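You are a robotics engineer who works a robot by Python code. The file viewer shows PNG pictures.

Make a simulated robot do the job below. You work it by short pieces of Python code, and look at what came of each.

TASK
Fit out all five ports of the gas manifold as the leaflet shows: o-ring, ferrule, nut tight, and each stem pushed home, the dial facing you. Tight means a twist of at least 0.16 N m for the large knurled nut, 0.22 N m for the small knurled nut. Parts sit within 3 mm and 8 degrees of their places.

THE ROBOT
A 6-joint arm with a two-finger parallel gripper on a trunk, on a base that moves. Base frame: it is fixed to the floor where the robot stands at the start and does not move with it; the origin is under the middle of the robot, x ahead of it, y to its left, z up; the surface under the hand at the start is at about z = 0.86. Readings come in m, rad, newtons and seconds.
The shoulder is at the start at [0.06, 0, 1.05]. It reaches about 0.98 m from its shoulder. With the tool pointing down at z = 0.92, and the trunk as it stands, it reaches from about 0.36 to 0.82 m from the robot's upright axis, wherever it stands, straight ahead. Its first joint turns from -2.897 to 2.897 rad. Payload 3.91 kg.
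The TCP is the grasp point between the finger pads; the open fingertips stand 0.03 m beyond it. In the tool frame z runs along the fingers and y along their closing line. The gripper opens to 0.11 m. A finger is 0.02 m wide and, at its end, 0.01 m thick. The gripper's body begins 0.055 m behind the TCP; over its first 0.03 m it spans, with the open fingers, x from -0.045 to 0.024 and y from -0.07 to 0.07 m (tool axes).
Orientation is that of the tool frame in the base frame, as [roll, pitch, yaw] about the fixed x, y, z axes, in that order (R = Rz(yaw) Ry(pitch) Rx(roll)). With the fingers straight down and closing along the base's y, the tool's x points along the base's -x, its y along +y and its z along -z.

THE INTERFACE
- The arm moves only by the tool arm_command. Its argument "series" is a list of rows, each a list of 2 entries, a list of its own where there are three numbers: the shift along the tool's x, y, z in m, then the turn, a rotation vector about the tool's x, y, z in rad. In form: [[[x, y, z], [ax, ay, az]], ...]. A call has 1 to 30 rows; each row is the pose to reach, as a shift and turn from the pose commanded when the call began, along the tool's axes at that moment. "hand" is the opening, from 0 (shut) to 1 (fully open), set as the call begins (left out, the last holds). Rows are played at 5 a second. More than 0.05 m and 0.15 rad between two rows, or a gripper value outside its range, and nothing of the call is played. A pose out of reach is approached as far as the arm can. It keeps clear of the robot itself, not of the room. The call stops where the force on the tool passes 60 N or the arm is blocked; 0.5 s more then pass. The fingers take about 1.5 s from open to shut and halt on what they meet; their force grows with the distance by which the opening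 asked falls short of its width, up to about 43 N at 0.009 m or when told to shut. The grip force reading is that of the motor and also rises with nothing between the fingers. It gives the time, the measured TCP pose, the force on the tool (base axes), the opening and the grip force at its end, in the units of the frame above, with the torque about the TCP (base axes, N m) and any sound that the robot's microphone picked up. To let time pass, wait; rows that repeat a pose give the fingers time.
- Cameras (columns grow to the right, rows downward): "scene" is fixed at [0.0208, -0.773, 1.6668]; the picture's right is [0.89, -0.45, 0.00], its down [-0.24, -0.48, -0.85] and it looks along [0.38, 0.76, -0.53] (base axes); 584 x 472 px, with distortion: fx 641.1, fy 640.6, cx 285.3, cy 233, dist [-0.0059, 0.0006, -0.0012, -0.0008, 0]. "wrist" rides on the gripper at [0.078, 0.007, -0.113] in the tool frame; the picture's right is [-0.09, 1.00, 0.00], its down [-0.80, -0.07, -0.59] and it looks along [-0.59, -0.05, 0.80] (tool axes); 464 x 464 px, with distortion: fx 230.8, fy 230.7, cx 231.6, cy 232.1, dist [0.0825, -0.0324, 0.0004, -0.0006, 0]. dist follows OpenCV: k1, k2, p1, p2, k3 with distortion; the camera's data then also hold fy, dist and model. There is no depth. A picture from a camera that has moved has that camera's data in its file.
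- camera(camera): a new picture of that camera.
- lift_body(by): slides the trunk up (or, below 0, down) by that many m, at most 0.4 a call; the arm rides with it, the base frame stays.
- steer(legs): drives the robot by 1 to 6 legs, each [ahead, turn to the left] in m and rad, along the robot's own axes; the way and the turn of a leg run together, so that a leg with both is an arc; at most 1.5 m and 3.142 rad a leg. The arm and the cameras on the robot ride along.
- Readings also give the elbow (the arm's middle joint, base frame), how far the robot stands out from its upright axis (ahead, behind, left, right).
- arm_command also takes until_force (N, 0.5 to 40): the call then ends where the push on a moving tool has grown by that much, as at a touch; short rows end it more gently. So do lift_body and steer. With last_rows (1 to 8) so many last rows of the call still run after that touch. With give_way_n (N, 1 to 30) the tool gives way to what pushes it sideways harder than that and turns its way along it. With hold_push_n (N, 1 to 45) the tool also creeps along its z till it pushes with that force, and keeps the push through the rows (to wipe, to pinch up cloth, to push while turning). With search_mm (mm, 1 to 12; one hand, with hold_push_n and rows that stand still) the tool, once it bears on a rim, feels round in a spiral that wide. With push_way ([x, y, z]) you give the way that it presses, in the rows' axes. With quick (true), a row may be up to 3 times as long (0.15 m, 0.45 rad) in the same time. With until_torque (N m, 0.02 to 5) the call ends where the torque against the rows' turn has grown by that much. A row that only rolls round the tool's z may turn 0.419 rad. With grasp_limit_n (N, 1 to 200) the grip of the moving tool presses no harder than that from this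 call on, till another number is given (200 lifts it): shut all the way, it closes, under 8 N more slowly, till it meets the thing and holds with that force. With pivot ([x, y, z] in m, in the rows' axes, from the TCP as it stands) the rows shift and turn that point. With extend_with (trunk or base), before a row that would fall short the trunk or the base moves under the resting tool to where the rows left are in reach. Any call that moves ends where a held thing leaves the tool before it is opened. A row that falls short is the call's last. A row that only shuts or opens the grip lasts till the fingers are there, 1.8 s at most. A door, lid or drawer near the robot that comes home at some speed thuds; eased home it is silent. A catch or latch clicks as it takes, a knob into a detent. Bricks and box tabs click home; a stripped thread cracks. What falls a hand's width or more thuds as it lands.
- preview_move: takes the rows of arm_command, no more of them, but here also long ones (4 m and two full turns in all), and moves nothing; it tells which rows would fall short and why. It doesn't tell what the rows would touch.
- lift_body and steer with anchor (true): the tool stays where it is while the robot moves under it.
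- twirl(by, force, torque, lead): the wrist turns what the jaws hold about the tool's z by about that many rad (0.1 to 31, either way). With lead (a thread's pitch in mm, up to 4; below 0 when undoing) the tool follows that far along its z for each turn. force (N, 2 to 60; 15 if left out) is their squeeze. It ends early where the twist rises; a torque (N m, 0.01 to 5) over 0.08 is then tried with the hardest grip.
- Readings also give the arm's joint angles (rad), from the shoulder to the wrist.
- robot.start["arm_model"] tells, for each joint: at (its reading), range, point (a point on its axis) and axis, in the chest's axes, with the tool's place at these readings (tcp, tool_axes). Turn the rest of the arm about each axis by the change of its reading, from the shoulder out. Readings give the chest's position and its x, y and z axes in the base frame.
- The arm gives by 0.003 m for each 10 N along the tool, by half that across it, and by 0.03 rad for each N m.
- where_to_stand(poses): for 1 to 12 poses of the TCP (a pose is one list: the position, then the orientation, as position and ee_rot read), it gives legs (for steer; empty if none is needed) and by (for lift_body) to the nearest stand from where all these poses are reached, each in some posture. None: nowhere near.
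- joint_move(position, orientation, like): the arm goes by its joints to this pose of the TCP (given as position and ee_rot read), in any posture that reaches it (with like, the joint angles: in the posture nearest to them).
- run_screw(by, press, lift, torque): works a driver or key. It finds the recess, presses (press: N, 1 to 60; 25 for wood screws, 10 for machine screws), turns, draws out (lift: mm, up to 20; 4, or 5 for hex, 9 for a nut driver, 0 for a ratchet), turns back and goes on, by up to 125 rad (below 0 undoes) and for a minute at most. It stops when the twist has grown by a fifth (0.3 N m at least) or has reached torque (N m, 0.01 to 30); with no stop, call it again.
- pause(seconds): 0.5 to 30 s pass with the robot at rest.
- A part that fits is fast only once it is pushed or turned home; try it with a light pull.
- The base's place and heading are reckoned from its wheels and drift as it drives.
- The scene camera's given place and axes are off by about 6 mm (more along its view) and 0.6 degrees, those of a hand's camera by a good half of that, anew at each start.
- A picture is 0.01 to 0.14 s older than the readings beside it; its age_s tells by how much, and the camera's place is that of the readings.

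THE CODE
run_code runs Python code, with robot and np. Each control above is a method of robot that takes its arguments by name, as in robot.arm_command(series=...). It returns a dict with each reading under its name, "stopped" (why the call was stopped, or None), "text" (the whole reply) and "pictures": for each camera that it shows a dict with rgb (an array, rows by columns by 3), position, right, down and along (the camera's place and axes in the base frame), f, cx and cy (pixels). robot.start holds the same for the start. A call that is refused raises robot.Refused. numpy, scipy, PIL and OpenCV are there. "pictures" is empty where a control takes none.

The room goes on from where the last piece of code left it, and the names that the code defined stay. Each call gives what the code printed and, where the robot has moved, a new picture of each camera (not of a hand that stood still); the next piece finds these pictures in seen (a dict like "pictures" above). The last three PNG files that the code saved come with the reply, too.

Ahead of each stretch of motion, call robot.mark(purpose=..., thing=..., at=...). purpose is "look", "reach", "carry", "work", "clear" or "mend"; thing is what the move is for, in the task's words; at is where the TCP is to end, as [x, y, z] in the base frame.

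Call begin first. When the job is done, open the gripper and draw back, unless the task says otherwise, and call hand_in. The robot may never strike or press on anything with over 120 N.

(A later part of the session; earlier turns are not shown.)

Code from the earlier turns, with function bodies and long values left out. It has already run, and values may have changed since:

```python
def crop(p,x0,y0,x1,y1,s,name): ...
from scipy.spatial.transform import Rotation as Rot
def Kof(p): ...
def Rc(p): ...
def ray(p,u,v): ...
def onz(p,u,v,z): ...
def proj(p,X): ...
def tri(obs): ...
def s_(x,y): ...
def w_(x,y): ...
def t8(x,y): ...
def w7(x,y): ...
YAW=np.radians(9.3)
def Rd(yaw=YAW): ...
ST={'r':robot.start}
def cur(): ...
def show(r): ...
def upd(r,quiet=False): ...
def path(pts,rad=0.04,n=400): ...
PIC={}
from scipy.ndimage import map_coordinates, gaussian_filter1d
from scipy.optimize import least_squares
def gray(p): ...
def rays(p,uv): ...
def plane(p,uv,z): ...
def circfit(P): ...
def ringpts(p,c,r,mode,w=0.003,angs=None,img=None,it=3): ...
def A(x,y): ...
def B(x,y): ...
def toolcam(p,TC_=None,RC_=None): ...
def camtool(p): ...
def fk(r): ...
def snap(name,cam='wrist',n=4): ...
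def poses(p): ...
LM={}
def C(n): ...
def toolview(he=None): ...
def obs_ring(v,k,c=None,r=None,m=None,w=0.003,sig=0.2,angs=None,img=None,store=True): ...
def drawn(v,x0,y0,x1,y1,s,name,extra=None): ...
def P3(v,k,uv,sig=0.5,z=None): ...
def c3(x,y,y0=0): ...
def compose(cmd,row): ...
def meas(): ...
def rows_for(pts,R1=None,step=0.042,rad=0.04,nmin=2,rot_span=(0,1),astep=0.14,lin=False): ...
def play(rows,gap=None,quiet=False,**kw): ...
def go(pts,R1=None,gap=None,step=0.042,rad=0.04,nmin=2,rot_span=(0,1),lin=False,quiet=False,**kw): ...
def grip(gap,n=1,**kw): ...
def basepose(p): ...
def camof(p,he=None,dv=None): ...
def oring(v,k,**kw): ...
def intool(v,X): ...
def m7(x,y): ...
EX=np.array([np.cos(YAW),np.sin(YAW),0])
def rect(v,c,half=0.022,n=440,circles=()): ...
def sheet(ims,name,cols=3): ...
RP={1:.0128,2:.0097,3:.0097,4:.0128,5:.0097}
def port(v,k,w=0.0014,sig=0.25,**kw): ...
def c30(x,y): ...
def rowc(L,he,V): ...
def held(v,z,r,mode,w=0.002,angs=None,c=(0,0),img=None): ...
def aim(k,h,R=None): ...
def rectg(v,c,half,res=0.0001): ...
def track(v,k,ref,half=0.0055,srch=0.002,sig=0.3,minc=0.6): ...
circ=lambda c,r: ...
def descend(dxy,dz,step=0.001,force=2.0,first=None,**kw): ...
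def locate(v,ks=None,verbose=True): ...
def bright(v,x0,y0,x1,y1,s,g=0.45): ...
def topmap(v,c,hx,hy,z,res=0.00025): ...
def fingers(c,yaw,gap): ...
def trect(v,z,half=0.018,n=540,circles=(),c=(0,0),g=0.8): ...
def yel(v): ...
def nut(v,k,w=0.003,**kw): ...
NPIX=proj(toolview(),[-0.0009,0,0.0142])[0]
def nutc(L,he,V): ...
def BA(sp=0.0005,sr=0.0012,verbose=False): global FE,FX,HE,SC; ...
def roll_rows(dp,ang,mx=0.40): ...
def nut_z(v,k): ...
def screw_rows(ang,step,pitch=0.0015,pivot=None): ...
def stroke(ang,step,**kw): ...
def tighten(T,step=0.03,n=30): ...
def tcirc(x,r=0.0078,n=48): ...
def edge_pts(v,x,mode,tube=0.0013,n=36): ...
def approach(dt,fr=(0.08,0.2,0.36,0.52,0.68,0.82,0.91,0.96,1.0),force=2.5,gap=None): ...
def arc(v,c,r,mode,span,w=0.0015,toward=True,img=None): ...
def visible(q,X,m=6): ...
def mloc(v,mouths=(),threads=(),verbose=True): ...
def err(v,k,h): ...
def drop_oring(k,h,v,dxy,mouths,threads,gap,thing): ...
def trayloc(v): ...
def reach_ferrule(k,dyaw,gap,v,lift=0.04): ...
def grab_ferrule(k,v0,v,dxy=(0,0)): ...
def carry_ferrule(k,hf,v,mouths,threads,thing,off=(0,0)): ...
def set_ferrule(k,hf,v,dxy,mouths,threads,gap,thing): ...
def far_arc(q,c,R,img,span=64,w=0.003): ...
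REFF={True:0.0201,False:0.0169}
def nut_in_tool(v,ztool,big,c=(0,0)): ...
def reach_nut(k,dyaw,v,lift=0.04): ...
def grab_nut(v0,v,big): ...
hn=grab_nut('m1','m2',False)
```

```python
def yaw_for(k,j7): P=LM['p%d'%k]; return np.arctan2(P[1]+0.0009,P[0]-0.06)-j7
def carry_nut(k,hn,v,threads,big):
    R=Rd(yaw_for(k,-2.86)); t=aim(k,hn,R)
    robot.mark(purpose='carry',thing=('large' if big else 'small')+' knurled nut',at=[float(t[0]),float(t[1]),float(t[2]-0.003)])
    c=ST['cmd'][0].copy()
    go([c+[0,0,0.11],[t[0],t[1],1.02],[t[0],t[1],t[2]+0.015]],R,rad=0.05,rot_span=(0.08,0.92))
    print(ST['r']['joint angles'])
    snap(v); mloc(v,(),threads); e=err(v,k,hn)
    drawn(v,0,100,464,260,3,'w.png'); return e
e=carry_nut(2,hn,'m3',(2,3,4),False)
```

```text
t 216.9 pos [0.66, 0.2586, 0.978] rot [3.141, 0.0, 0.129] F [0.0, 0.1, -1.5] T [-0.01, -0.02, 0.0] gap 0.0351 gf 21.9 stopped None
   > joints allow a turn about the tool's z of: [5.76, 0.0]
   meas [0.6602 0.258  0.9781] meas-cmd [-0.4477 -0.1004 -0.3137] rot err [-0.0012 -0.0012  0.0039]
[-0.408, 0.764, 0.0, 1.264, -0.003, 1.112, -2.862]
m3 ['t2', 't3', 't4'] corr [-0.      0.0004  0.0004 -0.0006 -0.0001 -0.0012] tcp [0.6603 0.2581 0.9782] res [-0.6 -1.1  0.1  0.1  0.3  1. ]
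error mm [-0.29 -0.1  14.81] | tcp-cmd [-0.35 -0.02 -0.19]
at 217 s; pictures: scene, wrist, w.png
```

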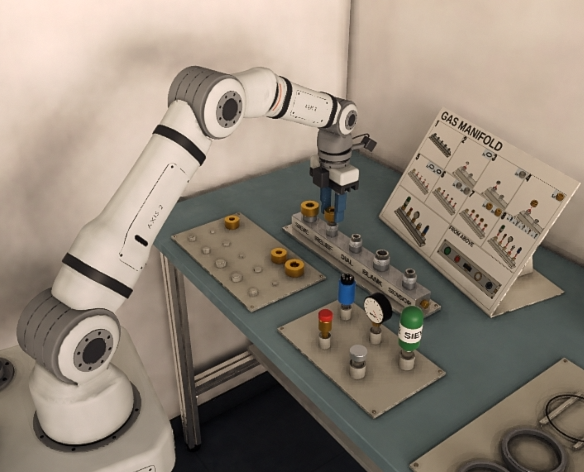

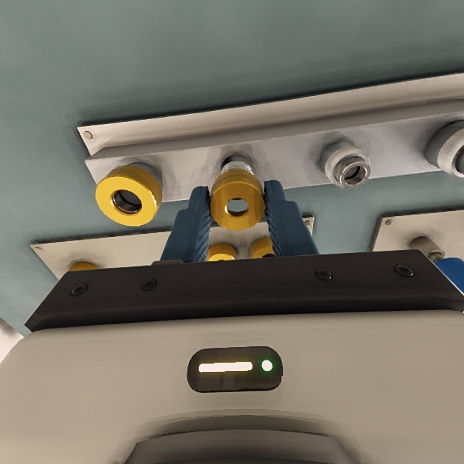

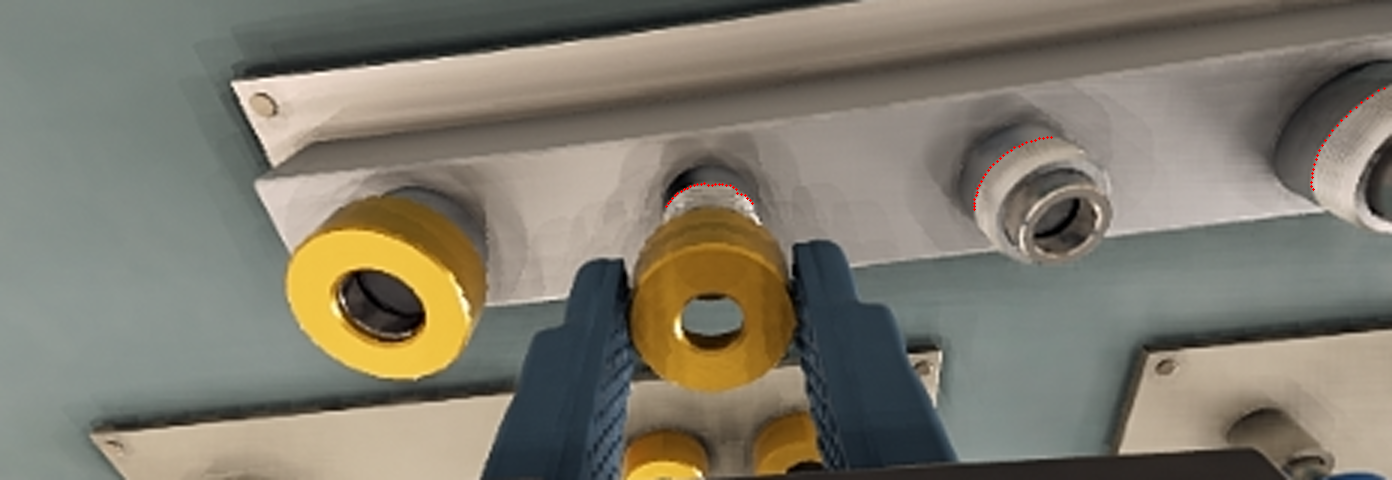

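```python
def start_nut(k,hn,v,dxy,threads,big):
    descend(dxy,0.023,first=[0.003,0.007,0.011,0.0135,0.015],force=3)
    snap(v); mloc(v,(),threads); e=err(v,k,hn)
    if e[2]>-0.0017 or np.hypot(*e[:2])>0.0012: print('NOT started'); return False
    P=LM['p%d'%k]; robot.mark(purpose='work',thing=('large' if big else 'small')+' knurled nut',at=[float(P[0]),float(P[1]),float(ST['cmd'][0][2]-0.005)])
    ang=2.86-ST['r']['joint angles'][6]; rows=screw_rows(ang,0.38)
    for r_ in rows: r_[0][2]+=0.0003
    c0=ST['cmd']; j0=ST['r']['joint angles'][6]; r=play(rows,until_torque=0.14); print('j7',j0,'->',r['joint angles'][6])
    if r['stopped']: ST['cmd']=meas()
    snap(v+'s'); return not r['stopped']
def screw_rows(ang,step,pitch=0.0015):
    for n in range(2,31):
        t=np.arange(1,n+1)/n; a=min(0.5,1.5/n); vm=1/(1-a)
        u=np.where(t<a,vm*t*t/(2*a),np.where(t>1-a,1-vm*(1-t)**2/(2*a),vm*(t-a/2)))
        if np.diff(np.r_[0,u]).max()*ang<=step: break
    return [[[0,0,float(pitch*ang*x/2/np.pi)],[0,0,float(ang*x)]] for x in u]
ok=start_nut(2,hn,'m4',[0.0001,0.0],(2,3,4),False)
if 'm4s' in PIC:
    sheet([trect(v,0.0142,half=0.026,circles=(0.0172,),n=520) for v in('m2','m4','m4s')],'w.png',3)
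    for v in('m4','m4s'): nut_in_tool(v,0.0142,False)
```

```text
t 219.3 pos [0.6602, 0.2572, 0.9599] rot [3.141, 0.0, 0.129] F [-1.0, -0.1, -0.1] T [0.01, 0.01, -0.04] gap 0.0351 gf 22.0 stopped stopped in row 10: the force on the tool changed by as much as was asked; the commanded pose now lies on the row's line, as far along as the tool got
   > joints allow a turn about the tool's z of: [5.76, 0.0]
   > stopped in row 10: the force on the tool changed by as much as was asked; the commanded pose now lies on the row's line, as far along as the tool got
   meas [0.6603 0.2571 0.96  ] meas-cmd [0. 0. 0.] rot err [-0.0012 -0.0002  0.0032]
m4 ['t3'] corr [ 0.0003  0.0004 -0.0004  0.0002 -0.      0.0001] tcp [0.6607 0.2578 0.9595] res [-0.2 -0.2]
error mm [ 0.09 -0.35 -3.88] | tcp-cmd [-0.03 -0.3  -0.5 ]
t 223.1 pos [0.6613, 0.2593, 0.9574] rot [3.14, 0.001, 0.686] F [0.4, -1.2, 0.2] T [0.01, 0.0, -0.01] gap 0.0351 gf 21.5 stopped None
   > joints allow a turn about the tool's z of: [0.0, -5.76]
   meas [0.6609 0.2582 0.9581] meas-cmd [ 0.1462  0.0728 -0.2411] rot err [-0.0016 -0.0007 -0.0009]
j7 -2.862 -> 2.864
nut in tool m4 [-0.0003  0.      0.0142] sd 4e-05
nut in tool m4s [-0.0003  0.      0.0142] sd 5e-05
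at 223 s; pictures: scene, wrist, w.png
```

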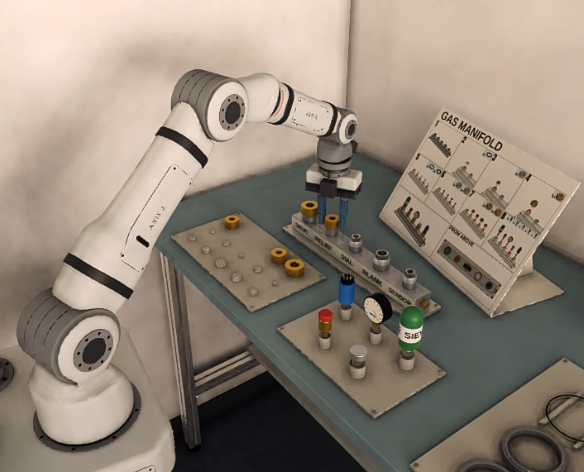

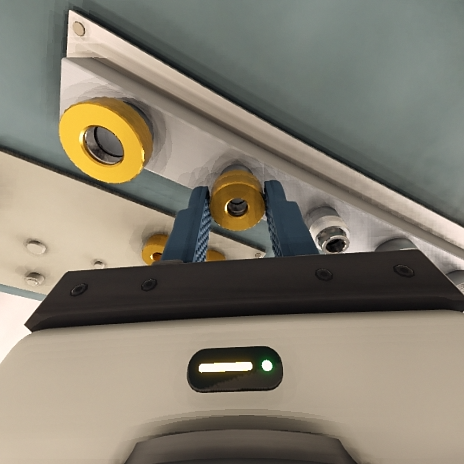

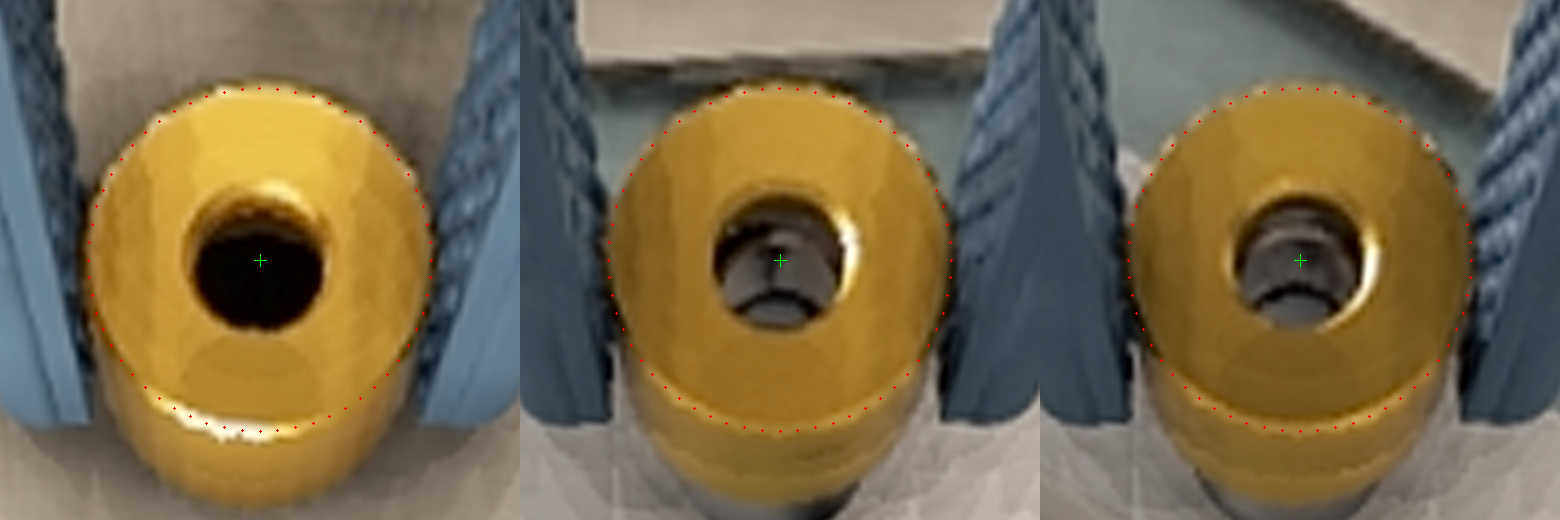

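```python
def nut_top(v,k,threads):
    mloc(v,(),threads,False); q=C(v); P=LM['p%d'%k]; big=RP[k]>0.01
    z=0.014
    for i in range(3):
        c,sd=far_arc(q,P+[0,0,z],REFF[big],yel(v),span=48); d=P-q['position']; tn=np.hypot(*d[:2])/(-d[2]-z); dn=d[:2]/np.hypot(*d[:2])
        z+=((c-P)[:2]@dn)/(tn*1.2)
    return z
def next_stroke(big,step=0.38,ang=None,T=0.12):
    W=0.041 if big else 0.035
    grip(W+0.009,quiet=True)
    play(roll_rows([0,0,0],-2.86-ST['r']['joint angles'][6]),quiet=True)
    r=grip(W-0.0032,quiet=True); print('regrip gap',r['finger_gap'],r['gripper_force'],r['wrist_force'],r['ft_torque'])
    j0=r['joint angles'][6]
    r=play(screw_rows(ang or 2.86-j0,step),until_torque=T); print('j7',j0,'->',r['joint angles'][6])
    if r['stopped']: ST['cmd']=meas()
    return r
r=next_stroke(False); snap('m5'); print('top',nut_top('m5',2,(3,4)))
```

```text
regrip gap 0.0354 16.9 [-0.2, -0.1, 1.2] [0.0, 0.0, -0.02]
t 232.5 pos [0.6604, 0.2591, 0.9564] rot [-3.141, 0.0, 0.69] F [-0.5, -1.1, -0.3] T [-0.12, -0.06, -0.01] gap 0.0355 gf 17.2 stopped None
   > joints allow a turn about the tool's z of: [0.0, -5.76]
   meas [0.6607 0.2586 0.9565] meas-cmd [-0.0176  0.4952 -0.4664] rot err [0.0012 0.0004 0.0036]
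j7 -2.866 -> 2.857
top 0.013379293681240708
at 233 s; pictures: scene, wrist
```

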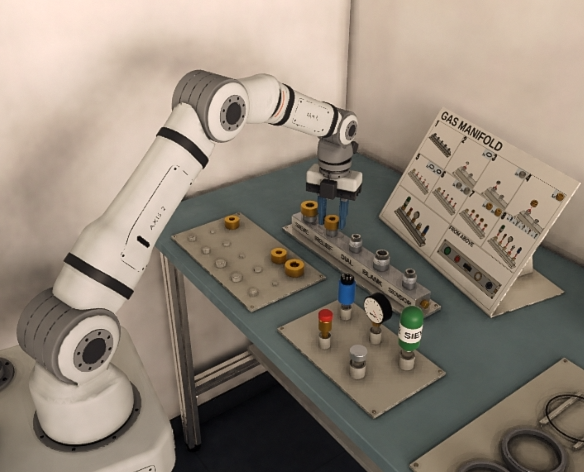

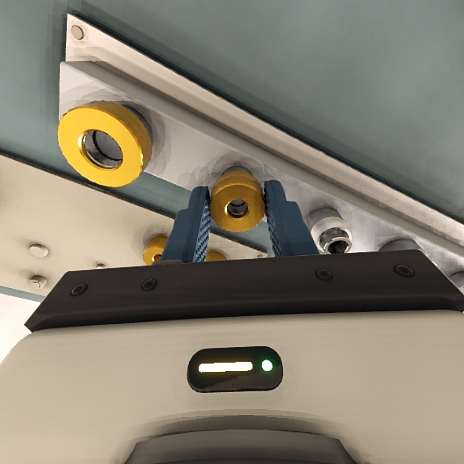

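```python
print('nut1 top',nut_top('m5',1,(3,4)),nut_top('l4r',1,(2,3,4)),nut_top('m3',1,(2,3,4)),'nut2 before',nut_top('m4s',2,(3,4))); nut_in_tool('m5',0.0142,False)
r=next_stroke(False,step=0.25); snap('m6'); print('top',nut_top('m6',2,(3,4)))
```

```text
nut1 top 0.011991715823199538 0.012209155278216057 0.01210594577036245 nut2 before 0.013034578149423406
nut in tool m5 [-0.0013  0.      0.0142] sd 7e-05
regrip gap 0.0354 16.4 [1.1, -2.2, 0.3] [-0.08, 0.05, 0.01]
t 243.7 pos [0.6604, 0.2584, 0.9557] rot [3.139, 0.002, 0.691] F [1.3, -1.2, 0.4] T [0.07, 0.08, 0.04] gap 0.0353 gf 17.0 stopped None
   > joints allow a turn about the tool's z of: [0.0, -5.76]
   meas [0.6609 0.2582 0.9562] meas-cmd [0.1804 0.0599 0.5449] rot err [-0.0021 -0.0009  0.0001]
j7 -2.854 -> 2.862
top 0.011055152513785091
at 244 s; pictures: scene, wrist
```

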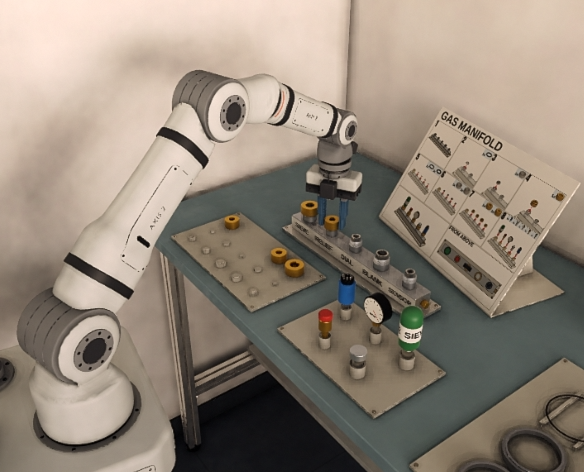

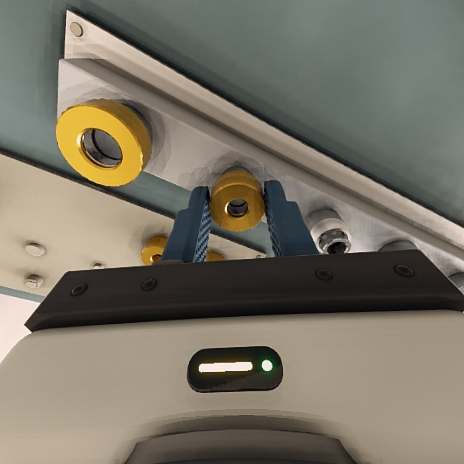

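```python
r=next_stroke(False,step=0.22); snap('m7'); print('top',nut_top('m7',2,(3,4)))
sheet([trect(v,0.0142,half=0.012,n=400,g=0.6) for v in('m4s','m5','m6','m7')],'w.png',4)
```

```text
regrip gap 0.0353 13.2 [-1.0, -0.2, 1.2] [-0.05, -0.07, -0.05]
t 252.4 pos [0.6604, 0.2582, 0.9557] rot [3.141, 0.002, -1.362] F [-1.3, -1.0, 0.3] T [0.03, -0.01, -0.07] gap 0.0342 gf 9.7 stopped stopped in row 9: the torque grew by the amount asked; the commanded pose is now the measured one
   > joints allow a turn about the tool's z of: [4.363, -1.571]
   > stopped in row 9: the torque grew by the amount asked; the commanded pose is now the measured one
   meas [0.6604 0.258  0.9553] meas-cmd [0. 0. 0.] rot err [0. 0. 0.]
j7 -2.866 -> -1.374
top 0.010660072684899298
at 252 s; pictures: scene, wrist, w.png
```

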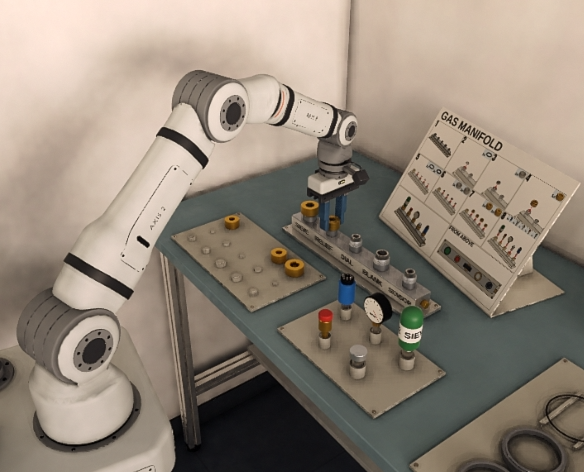

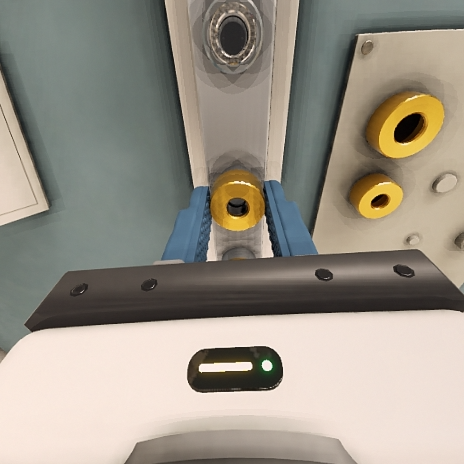

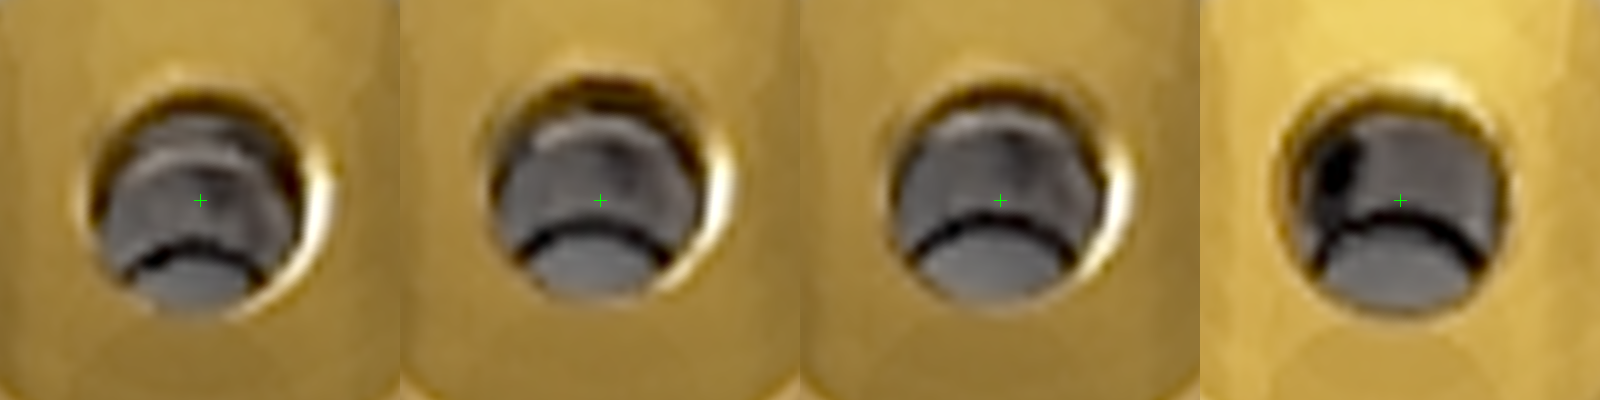

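```python
def final(big):
    r=grip((0.041 if big else 0.035)-0.0105,n=2); T0=r['ft_torque'][2]
    return tighten((0.26 if big else 0.32)-T0,step=0.02)
r=final(False)
```

```text
t 253.2 pos [0.6604, 0.2582, 0.9557] rot [3.141, 0.002, -1.362] F [-0.4, -0.4, -0.4] T [0.18, -0.31, -0.03] gap 0.0341 gf 41.8 stopped None
   > mean force: [-0.5, 0.08, 1.09]
   > joints allow a turn about the tool's z of: [4.363, -1.571]
   meas [0.6604 0.258  0.9553] meas-cmd [ 0.    0.   -0.05] rot err [0. 0. 0.]
t 261.0 pos [0.6607, 0.2581, 0.9556] rot [3.141, 0.001, -1.945] F [3.3, 3.0, 1.4] T [0.03, 0.12, 0.2] gap 0.0341 gf 41.7 stopped None
   > joints allow a turn about the tool's z of: [3.665, -2.094]
   meas [0.6607 0.2581 0.9554] meas-cmd [0.2757 0.0407 0.2463] rot err [-0.     -0.0012  0.017 ]
   j7 -1.374 -> -0.791
at 261 s; pictures: scene, wrist
```

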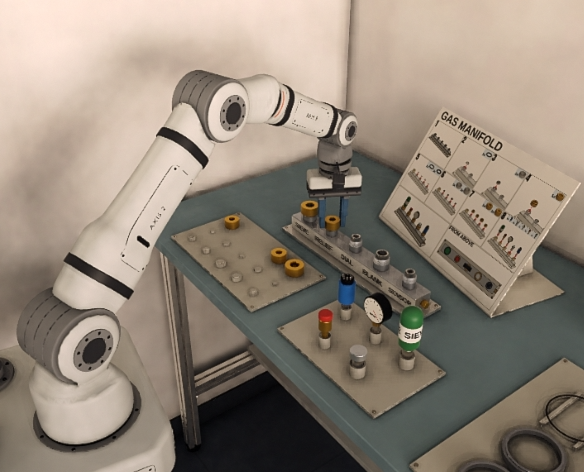

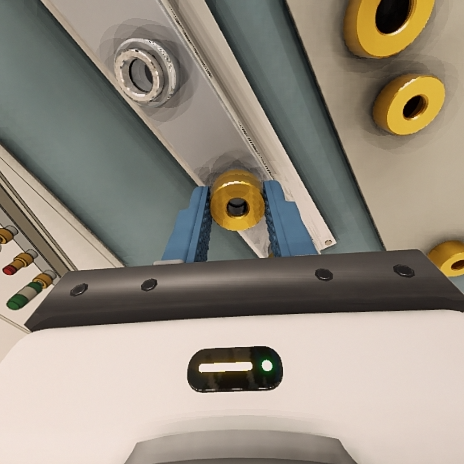

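```python
r=tighten(0.13,step=0.03)
```

```text
t 263.7 pos [0.6604, 0.2588, 0.955] rot [-3.141, 0.003, -2.145] F [0.0, -0.3, -0.7] T [0.15, -0.22, -0.1] gap 0.0341 gf 41.0 stopped stopped in row 8: the torque grew by the amount asked; the commanded pose is now the measured one
   > joints allow a turn about the tool's z of: [3.491, -2.269]
   > stopped in row 8: the torque grew by the amount asked; the commanded pose is now the measured one
   meas [0.6607 0.2585 0.9548] meas-cmd [0. 0. 0.] rot err [0. 0. 0.]
   j7 -0.791 -> -0.59
at 264 s; pictures: scene, wrist
```

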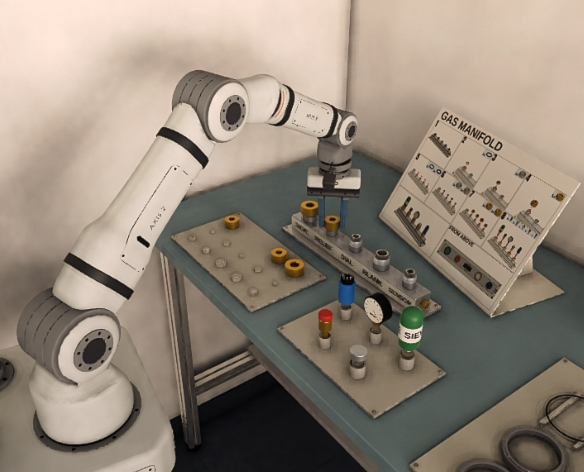

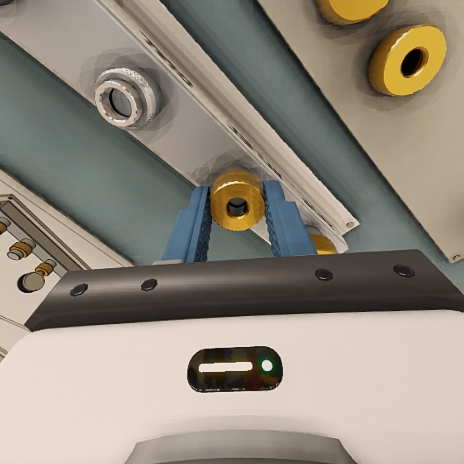

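```python
r=tighten(0.39,step=0.03)
```

```text
t 268.2 pos [0.6606, 0.2587, 0.955] rot [-3.141, -0.002, -2.395] F [-1.8, 0.4, 0.8] T [-0.19, -0.27, -0.08] gap 0.0341 gf 41.3 stopped stopped in row 10: the torque grew by the amount asked; the commanded pose is now the measured one
   > joints allow a turn about the tool's z of: [3.316, -2.618]
   > stopped in row 10: the torque grew by the amount asked; the commanded pose is now the measured one
   meas [0.6608 0.2583 0.9552] meas-cmd [0. 0. 0.] rot err [0. 0. 0.]
   j7 -0.59 -> -0.34
at 268 s; pictures: scene, wrist
```

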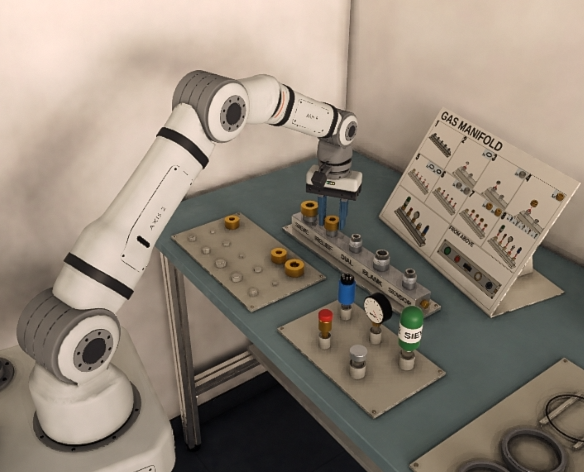

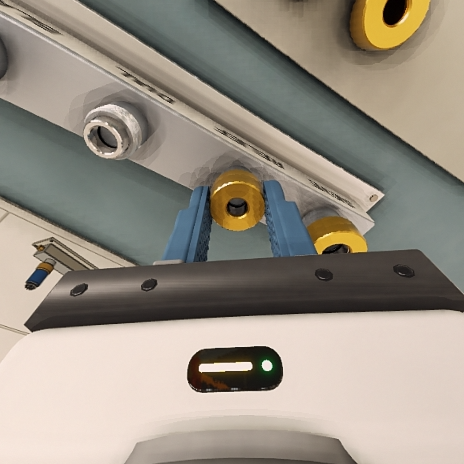

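```python
def release_nut(big):
    robot.mark(purpose='clear',thing=('large' if big else 'small')+' knurled nut',at=list(map(float,ST['cmd'][0]+[0,0,0.04])))
    grip(0.051 if big else 0.045,quiet=True)
release_nut(False)
snap('m8'); print('top',nut_top('m8',2,(3,4)))
n=reach_nut('n1',90,'n1a')
```

```text
top 0.012132808251104453
t 271.7 pos [0.4966, 0.4483, 0.9256] rot [3.137, 0.001, -1.4] F [0.1, 0.5, 0.4] T [0.01, -0.02, 0.0] gap 0.0451 gf 0.1 stopped None
   > joints allow a turn about the tool's z of: [3.84, -1.92]
   meas [0.497  0.448  0.9264] meas-cmd [-2.0223 -1.2185  0.3649] rot err [0.0005 0.0037 0.0088]
nut in tool n1a [-0.0017 -0.0028  0.0409] sd 6e-05
[-0.798, 0.759, 0.0, 1.426, 0.003, 0.958, -0.946]
at 272 s; pictures: scene, wrist, w.png
```

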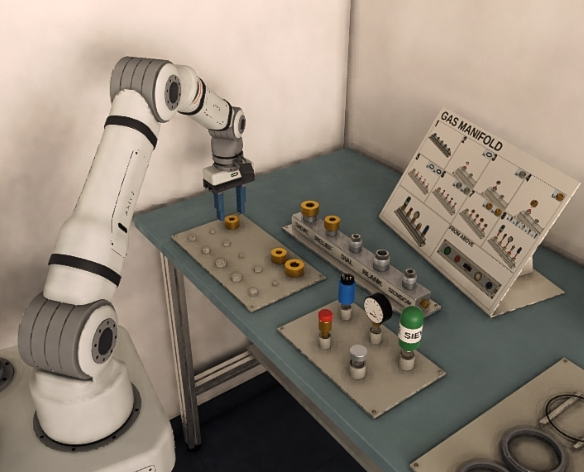

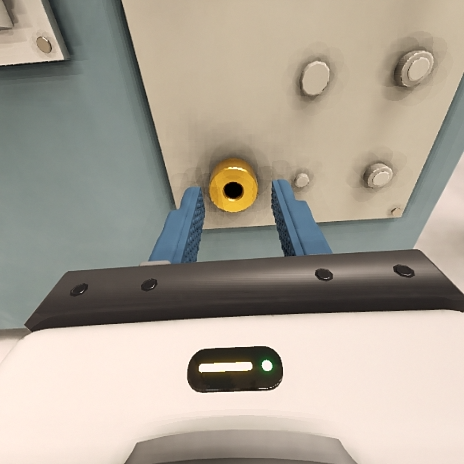

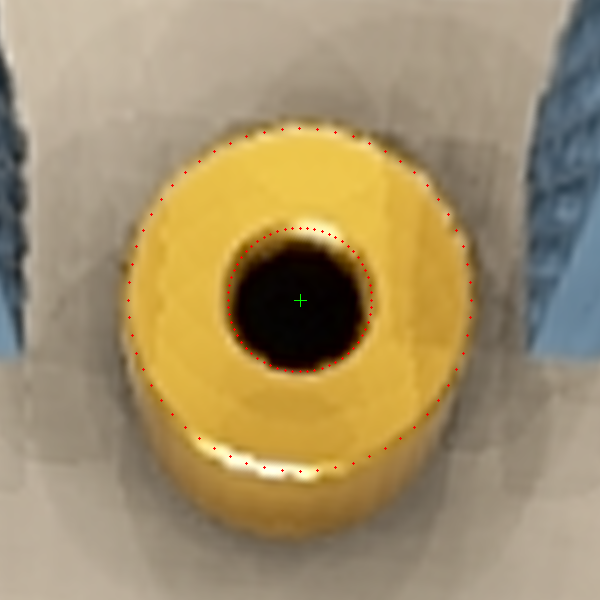

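```python
def resync(fp=1.0,fr=0.7):
    m,Rm=meas(); p,R=ST['cmd']
    ST['cmd']=(p+fp*(m-p),Rot.from_rotvec(fr*Rot.from_matrix(Rm@R.T).as_rotvec()).as_matrix()@R)
def grab_nut(v0,v,big,R=None):
    q=C(v0); n=nut_in_tool(v0,q['tt'][2]-0.8855,big); e=q['tR']@n; c=ST['cmd'][0].copy()
    f=lambda x: np.sign(x)*max(abs(x)-0.0002,0)
    t=np.array([c[0]+f(e[0]),c[1]+f(e[1]),c[2]+0.901-q['tt'][2]])
    go([[t[0],t[1],c[2]-0.009],t],R,step=0.011,rad=0.006)
    snap(v+'o'); r=grip(0.0365 if big else 0.0303); snap(v)
    z=(C(v)['tt'][2]+C(v+'o')['tt'][2])/2; n=nut_in_tool(v,z-0.8855,big)
    sheet([trect(v,n[2],half=0.03,circles=(REFF[big],0.0104 if big else 0.0073),c=n[:2],n=500)],'w2.png',1)
    return np.array([n[0],0,z-0.8659])
resync()
hn=grab_nut('n1a','n1b',False,Rd(YAW+np.radians(90))); print(hn)
if ST['r']['gripper_force']>10 and abs(hn[0])<0.0012:
    e=carry_nut(3,hn,'n1c',(3,4,5),False)
```

```text
nut in tool n1a [-0.0017 -0.0028  0.0409] sd 6e-05
t 272.9 pos [0.5002, 0.4505, 0.9011] rot [-3.137, -0.005, -1.407] F [-0.3, 1.1, 0.5] T [-0.02, 0.01, 0.0] gap 0.0451 gf 0.1 stopped None
   > joints allow a turn about the tool's z of: [3.84, -2.094]
   meas [0.4999 0.4503 0.9015] meas-cmd [0.7528 0.3576 0.5449] rot err [-0.0038 -0.0048  0.0013]
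t 273.4 pos [0.5003, 0.4507, 0.9008] rot [-3.137, -0.005, -1.407] F [0.6, -0.5, 0.1] T [0.05, -0.02, -0.02] gap 0.0353 gf 22.2 stopped None
   > mean force: [-0.53, 0.12, 0.12]
   > joints allow a turn about the tool's z of: [3.84, -2.094]
   meas [0.4998 0.4503 0.9007] meas-cmd [ 0.6991  0.3506 -0.2346] rot err [-0.0045 -0.0041  0.0013]
nut in tool n1b [0.0005 0.     0.0157] sd 3e-05
[0.0005 0.     0.0353]
t 277.2 pos [0.6739, 0.1789, 0.979] rot [-3.138, 0.0, 0.001] F [0.5, 0.5, -0.2] T [-0.01, -0.02, -0.03] gap 0.0353 gf 21.8 stopped None
   > joints allow a turn about the tool's z of: [5.76, 0.0]
   meas [0.674  0.1786 0.9795] meas-cmd [ 1.5343 -0.4306 -0.3944] rot err [ 0.0029 -0.0004 -0.0022]
[-0.284, 0.726, 0.0, 1.33, 0.002, 1.084, -2.861]
n1c ['t3', 't4'] corr [ 0.0003  0.0003  0.0003  0.0002 -0.0001  0.0005] tcp [0.6743 0.1789 0.98  ] res [-0.5  0.9  0.2 -0.9]
error mm [ 1.9  -0.04 15.14] | tcp-cmd [ 1.89 -0.12  0.14]
at 277 s; pictures: scene, wrist, w2.png, w.png
```

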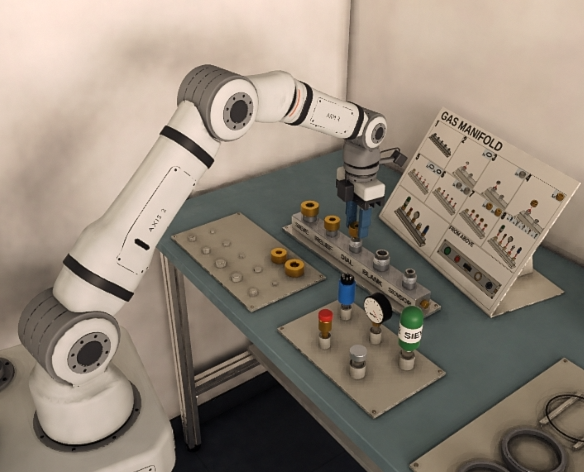

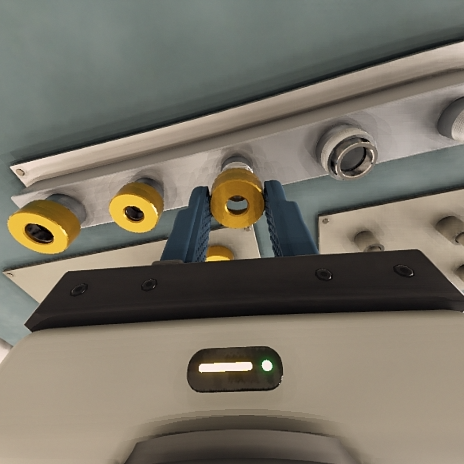

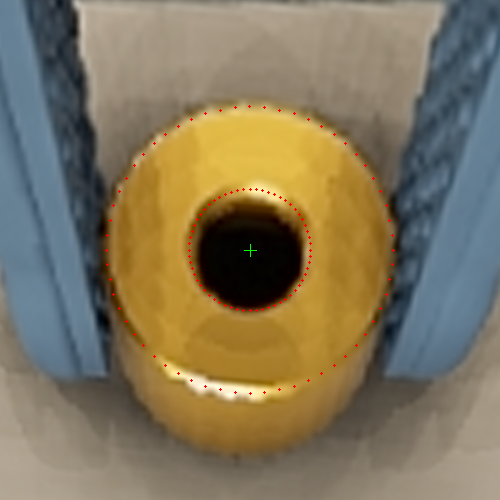

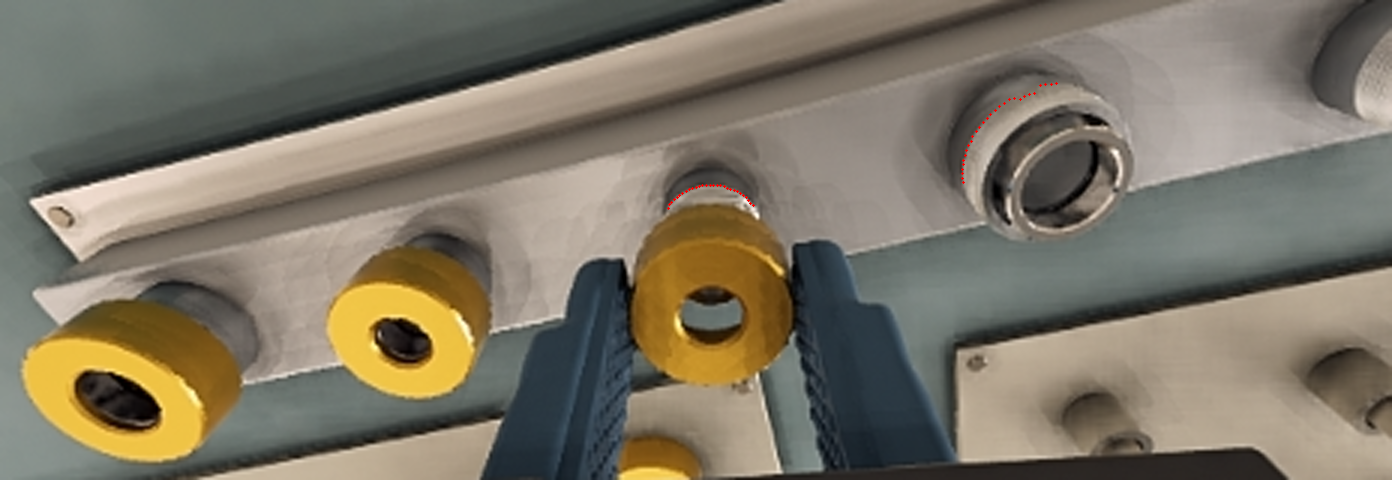

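```python
def start_nut(k,hn,v,dxy,threads,big):
    descend(dxy,0.023,first=[0.002,0.005,0.009,0.013,0.0155],force=3)
    snap(v); mloc(v,(),threads); e=err(v,k,hn)
    if e[2]>-0.0017 or np.hypot(*e[:2])>0.0012: print('NOT started'); return False
    P=LM['p%d'%k]; robot.mark(purpose='work',thing=('large' if big else 'small')+' knurled nut',at=[float(P[0]),float(P[1]),float(ST['cmd'][0][2]-0.004)])
    ang=2.86-ST['r']['joint angles'][6]; rows=screw_rows(ang,0.38); ec=np.array([hn[0]-0.0002,0,0])
    ST['axis']=ST['cmd'][0]+ST['cmd'][1]@ec
    for r_ in rows:
        d=ec-Rot.from_rotvec(r_[1]).apply(ec); r_[0]=[float(d[0]),float(d[1]),r_[0][2]+0.0003]
    j0=ST['r']['joint angles'][6]; r=play(rows,until_torque=0.14); print('j7',j0,'->',r['joint angles'][6])
    if r['stopped']: ST['cmd']=meas()
    snap(v+'s'); return not r['stopped']
def next_stroke(big,step=0.38,ang=None,T=0.12,sq=0.0032,dp=(0,0,0)):
    W=0.041 if big else 0.035
    grip(W+0.009,quiet=True)
    play(roll_rows(dp,-2.86-ST['r']['joint angles'][6]),quiet=True)
    r=grip(W-sq,quiet=True); print('regrip gap',r['finger_gap'],r['gripper_force'],r['wrist_force'],r['ft_torque'])
    j0=r['joint angles'][6]
    r=play(screw_rows(ang or 2.86-j0,step),until_torque=T); print('j7',j0,'->',r['joint angles'][6])
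    if r['stopped']: ST['cmd']=meas()
    return r
def run_down(k,big,v):
    dp=ST['axis']-ST['cmd'][0]; dp[2]=0
    r=next_stroke(big,dp=dp)
    if not r['stopped']: r=next_stroke(big)
    snap(v); return r
ok=start_nut(3,hn,'n1d',[-0.0016,0.0],(3,4,5),False)
if ok and np.hypot(*ST['r']['wrist_force'][:2])<6: r=run_down(3,False,'n1e'); print('top',nut_top('n1e',3,(4,5)))
```

```text
t 279.6 pos [0.6725, 0.1794, 0.9616] rot [-3.138, 0.0, 0.001] F [-0.9, -0.7, -2.3] T [-0.04, 0.0, 0.01] gap 0.0353 gf 22.0 stopped stopped in row 10: the force on the tool changed by as much as was asked; the commanded pose now lies on the row's line, as far along as the tool got
   > joints allow a turn about the tool's z of: [5.76, 0.0]
   > stopped in row 10: the force on the tool changed by as much as was asked; the commanded pose now lies on the row's line, as far along as the tool got
   meas [0.6726 0.1786 0.9615] meas-cmd [0. 0. 0.] rot err [ 0.0029 -0.0004 -0.0022]
n1d ['t4'] corr [-0.0002  0.0004 -0.0001  0.0001  0.     -0.    ] tcp [0.6724 0.1787 0.9615] res [-0.2  0. ]
error mm [-0.08 -0.25 -3.41] | tcp-cmd [ 1.51 -0.31 -0.06]
t 283.4 pos [0.6723, 0.1783, 0.9603] rot [3.137, -0.003, 0.562] F [0.9, -4.4, 0.5] T [-0.06, -0.02, 0.02] gap 0.0353 gf 22.1 stopped None
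   > joints allow a turn about the tool's z of: [0.0, -5.76]
   meas [0.6726 0.1782 0.9606] meas-cmd [ 1.723  -0.6697  0.7486] rot err [-0.0014 -0.0055 -0.0045]
j7 -2.861 -> 2.868
regrip gap 0.0354 16.9 [2.4, -1.3, 0.4] [0.01, 0.01, -0.03]
t 292.5 pos [0.6744, 0.1805, 0.9585] rot [3.139, -0.005, 0.561] F [4.4, 0.2, 1.0] T [0.01, 0.0, 0.03] gap 0.0341 gf 13.4 stopped None
   > joints allow a turn about the tool's z of: [0.0, -5.76]
   meas [0.6738 0.1805 0.958 ] meas-cmd [ 2.5945  1.4756 -0.518 ] rot err [ 0.0005 -0.0063 -0.0033]
j7 -2.864 -> 2.868
regrip gap 0.0343 13.4 [-2.7, -1.9, 2.3] [-0.04, 0.03, 0.01]
t 302.1 pos [0.6731, 0.1787, 0.958] rot [3.139, -0.002, 0.562] F [0.5, -2.3, 0.3] T [-0.1, 0.08, 0.02] gap 0.0343 gf 12.9 stopped None
   > joints allow a turn about the tool's z of: [0.0, -5.76]
   meas [0.6722 0.1782 0.9579] meas-cmd [ 0.9589 -0.8063  0.7508] rot err [-0.0014 -0.0026 -0.0025]
j7 -2.873 -> 2.868
code55:13: RuntimeWarning: invalid value encountered in scalar divide
  ww=np.clip(s-0.6*s[i],0,None)*(abs(np.arange(41)-i)<9); uv.append(proj(q,c+(rr*ww).sum()/ww.sum()*dd)[0])
Traceback (most recent call last):
  File "code99", line 29, in <module>
    if ok and np.hypot(*ST['r']['wrist_force'][:2])<6: r=run_down(3,False,'n1e'); print('top',nut_top('n1e',3,(4,5)))
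                                                                                              ~~~~~~~^^^^^^^^^^^^^^^
  File "code91", line 3, in nut_top
    mloc(v,(),threads,False); q=C(v); P=LM['p%d'%k]; big=RP[k]>0.01
    ~~~~^^^^^^^^^^^^^^^^^^^^
  File "code56", line 18, in mloc
    a=arc(v,P,RT_[k],'down',56)
  File "code55", line 16, in arc
    res=least_squares(lambda x: np.linalg.norm(P[:,:2]-x,axis=1)-r,c[:2],loss='soft_l1',f_scale=0.0002); c[:2]=res.x
ValueError: Residuals are not finite in the initial point.
at 302 s; pictures: scene, wrist
```

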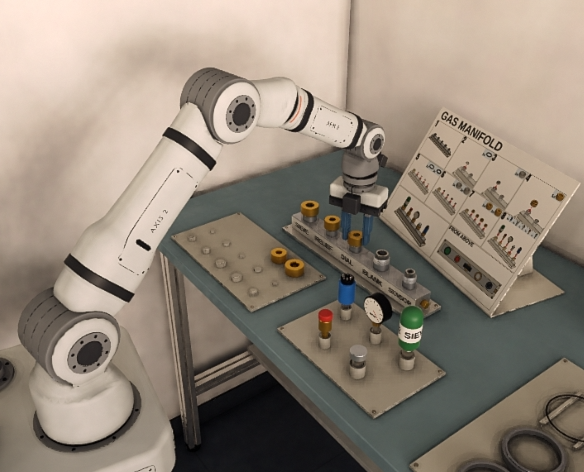

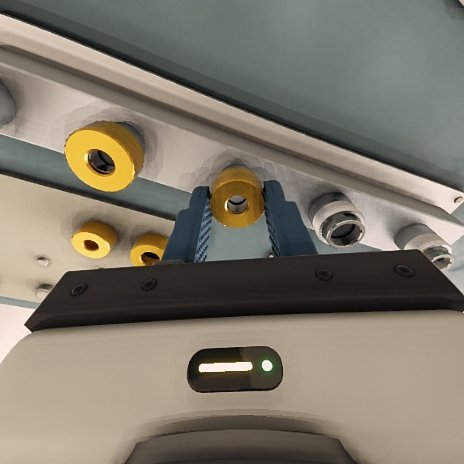

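```python
_arc=arc
def arc(*a,**k):
    try:
        with np.errstate(all='ignore'): return _arc(*a,**k)
    except ValueError: return None
def snug(big,dp=(0,0,0)):
    W=0.041 if big else 0.035
    grip(W+0.009,quiet=True)
    play(roll_rows(dp,-2.86-ST['r']['joint angles'][6]),quiet=True)
    r=grip(W-0.0105,quiet=True); print('regrip gap',r['finger_gap'],r['gripper_force'],r['wrist_force'],r['ft_torque'])
    j0=r['joint angles'][6]; T0=float(np.clip(r['ft_torque'][2],-0.08,0.05))
    r=play(screw_rows(2.86-j0,0.2),until_torque=(0.13 if big else 0.16)-T0); print('j7',j0,'->',r['joint angles'][6])
    if r['stopped']: ST['cmd']=meas()
    return r
def more(ang,guard=0.5):
    j0=ST['r']['joint angles'][6]
    r=play(screw_rows(ang,0.1),until_torque=guard); print('j7',j0,'->',r['joint angles'][6],'held twist',r['ft_torque'][2])
    if r['stopped']: ST['cmd']=meas()
    return r
r=snug(False)
if r['stopped']: r=more(0.55)
```

```text
regrip gap 0.0339 42.1 [-0.7, 1.0, 0.7] [-0.12, 0.06, 0.01]
t 309.9 pos [0.6734, 0.1797, 0.9574] rot [-3.141, -0.002, -1.845] F [-1.6, 0.8, -1.0] T [0.02, 0.22, -0.06] gap 0.0339 gf 42.1 stopped stopped in row 11: the torque grew by the amount asked; the commanded pose is now the measured one
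   > joints allow a turn about the tool's z of: [4.014, -1.92]
   > stopped in row 11: the torque grew by the amount asked; the commanded pose is now the measured one
   meas [0.6727 0.1791 0.957 ] meas-cmd [0. 0. 0.] rot err [0. 0. 0.]
j7 -2.862 -> -1.011
t 313.8 pos [0.6737, 0.1795, 0.9574] rot [-3.14, 0.002, -2.376] F [3.4, -1.3, 0.1] T [0.14, -0.05, 0.22] gap 0.0339 gf 42.4 stopped None
   > joints allow a turn about the tool's z of: [3.491, -2.443]
   meas [0.6732 0.179  0.9571] meas-cmd [ 0.453  -0.0703  0.1985] rot err [ 0.0017 -0.0025  0.018 ]
j7 -1.011 -> -0.478 held twist 0.22
at 314 s; pictures: scene, wrist
```

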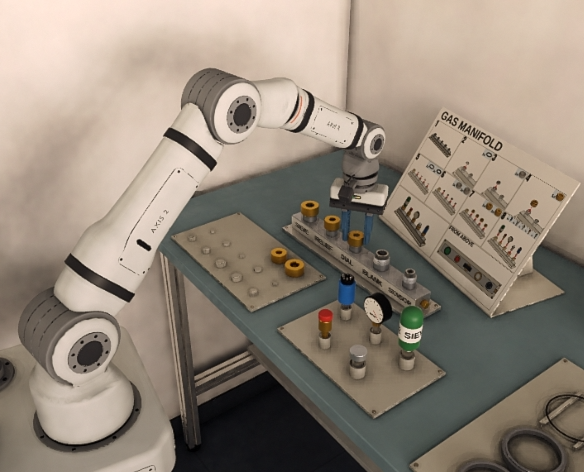

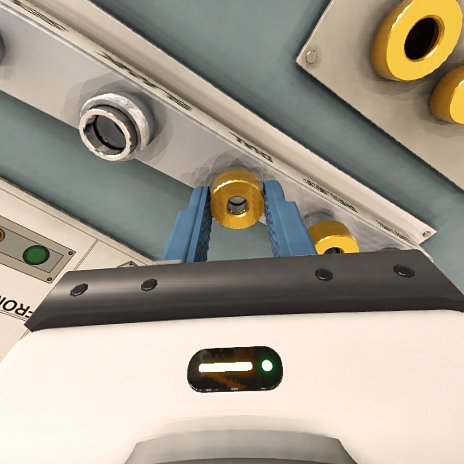

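```python
r=more(0.35,guard=0.25)
```

```text
t 314.8 pos [0.6736, 0.1794, 0.9574] rot [-3.139, 0.002, -2.485] F [3.0, -1.7, 0.3] T [-0.04, -0.04, -0.13] gap 0.0339 gf 41.9 stopped stopped in row 3: the torque grew by the amount asked; the commanded pose is now the measured one
   > joints allow a turn about the tool's z of: [3.316, -2.618]
   > stopped in row 3: the torque grew by the amount asked; the commanded pose is now the measured one
   meas [0.6733 0.179  0.9571] meas-cmd [0. 0. 0.] rot err [0. 0. 0.]
j7 -0.478 -> -0.37 held twist -0.13
at 315 s; pictures: scene, wrist
```

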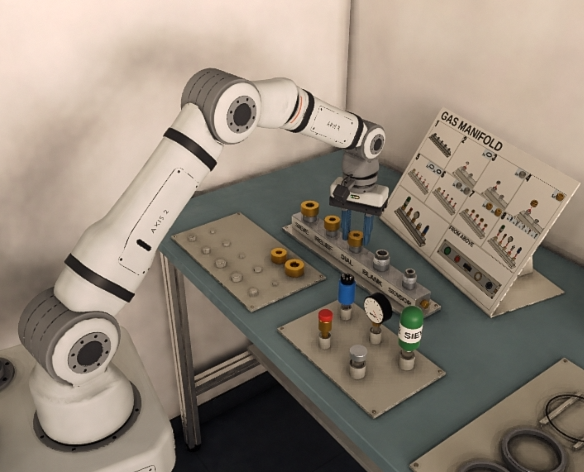

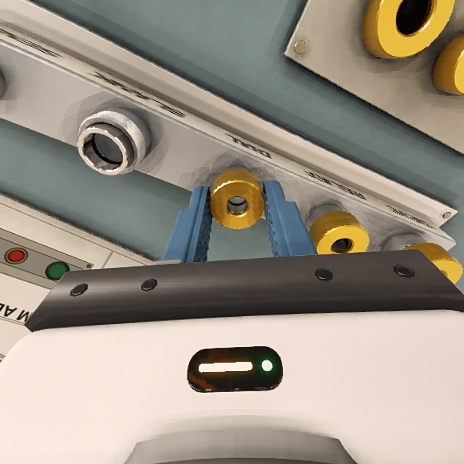

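```python
j0=ST['r']['joint angles'][6]
r=play([[[0,0,0],[0,0,a]] for a in(0.02,0.04)],until_torque=0.7); print(j0,r['joint angles'][6])
```

```text
t 315.6 pos [0.6736, 0.1794, 0.9574] rot [-3.139, 0.001, -2.512] F [-1.2, -1.9, 1.2] T [0.18, 0.22, 0.25] gap 0.0339 gf 41.5 stopped None
   > joints allow a turn about the tool's z of: [3.316, -2.618]
   meas [0.6732 0.1786 0.9572] meas-cmd [-0.1199 -0.4175  0.0248] rot err [0.0001 0.0014 0.012 ]
-0.37 -0.344
at 316 s; pictures: scene, wrist
```

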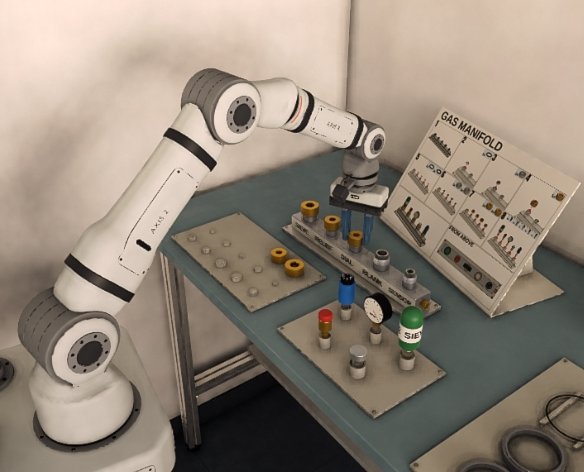

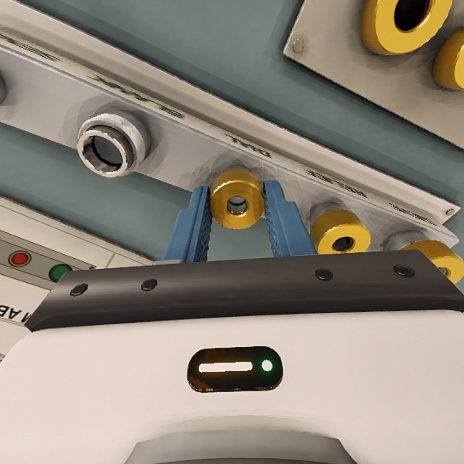

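```python
j0=ST['r']['joint angles'][6]
r=play(screw_rows(0.2,0.05),until_torque=0.35); print(j0,r['joint angles'][6])
if r['stopped']: ST['cmd']=meas()
```

```text
t 317.8 pos [0.6737, 0.1793, 0.9574] rot [-3.14, 0.001, -2.708] F [-1.2, -0.4, 0.0] T [-0.1, -0.22, 0.24] gap 0.0339 gf 42.0 stopped None
   > joints allow a turn about the tool's z of: [3.142, -2.793]
   meas [0.6734 0.1784 0.9574] meas-cmd [ 0.1243 -0.6204  0.2843] rot err [-0.0007  0.0022  0.0165]
-0.344 -0.148
at 318 s; pictures: scene, wrist
```

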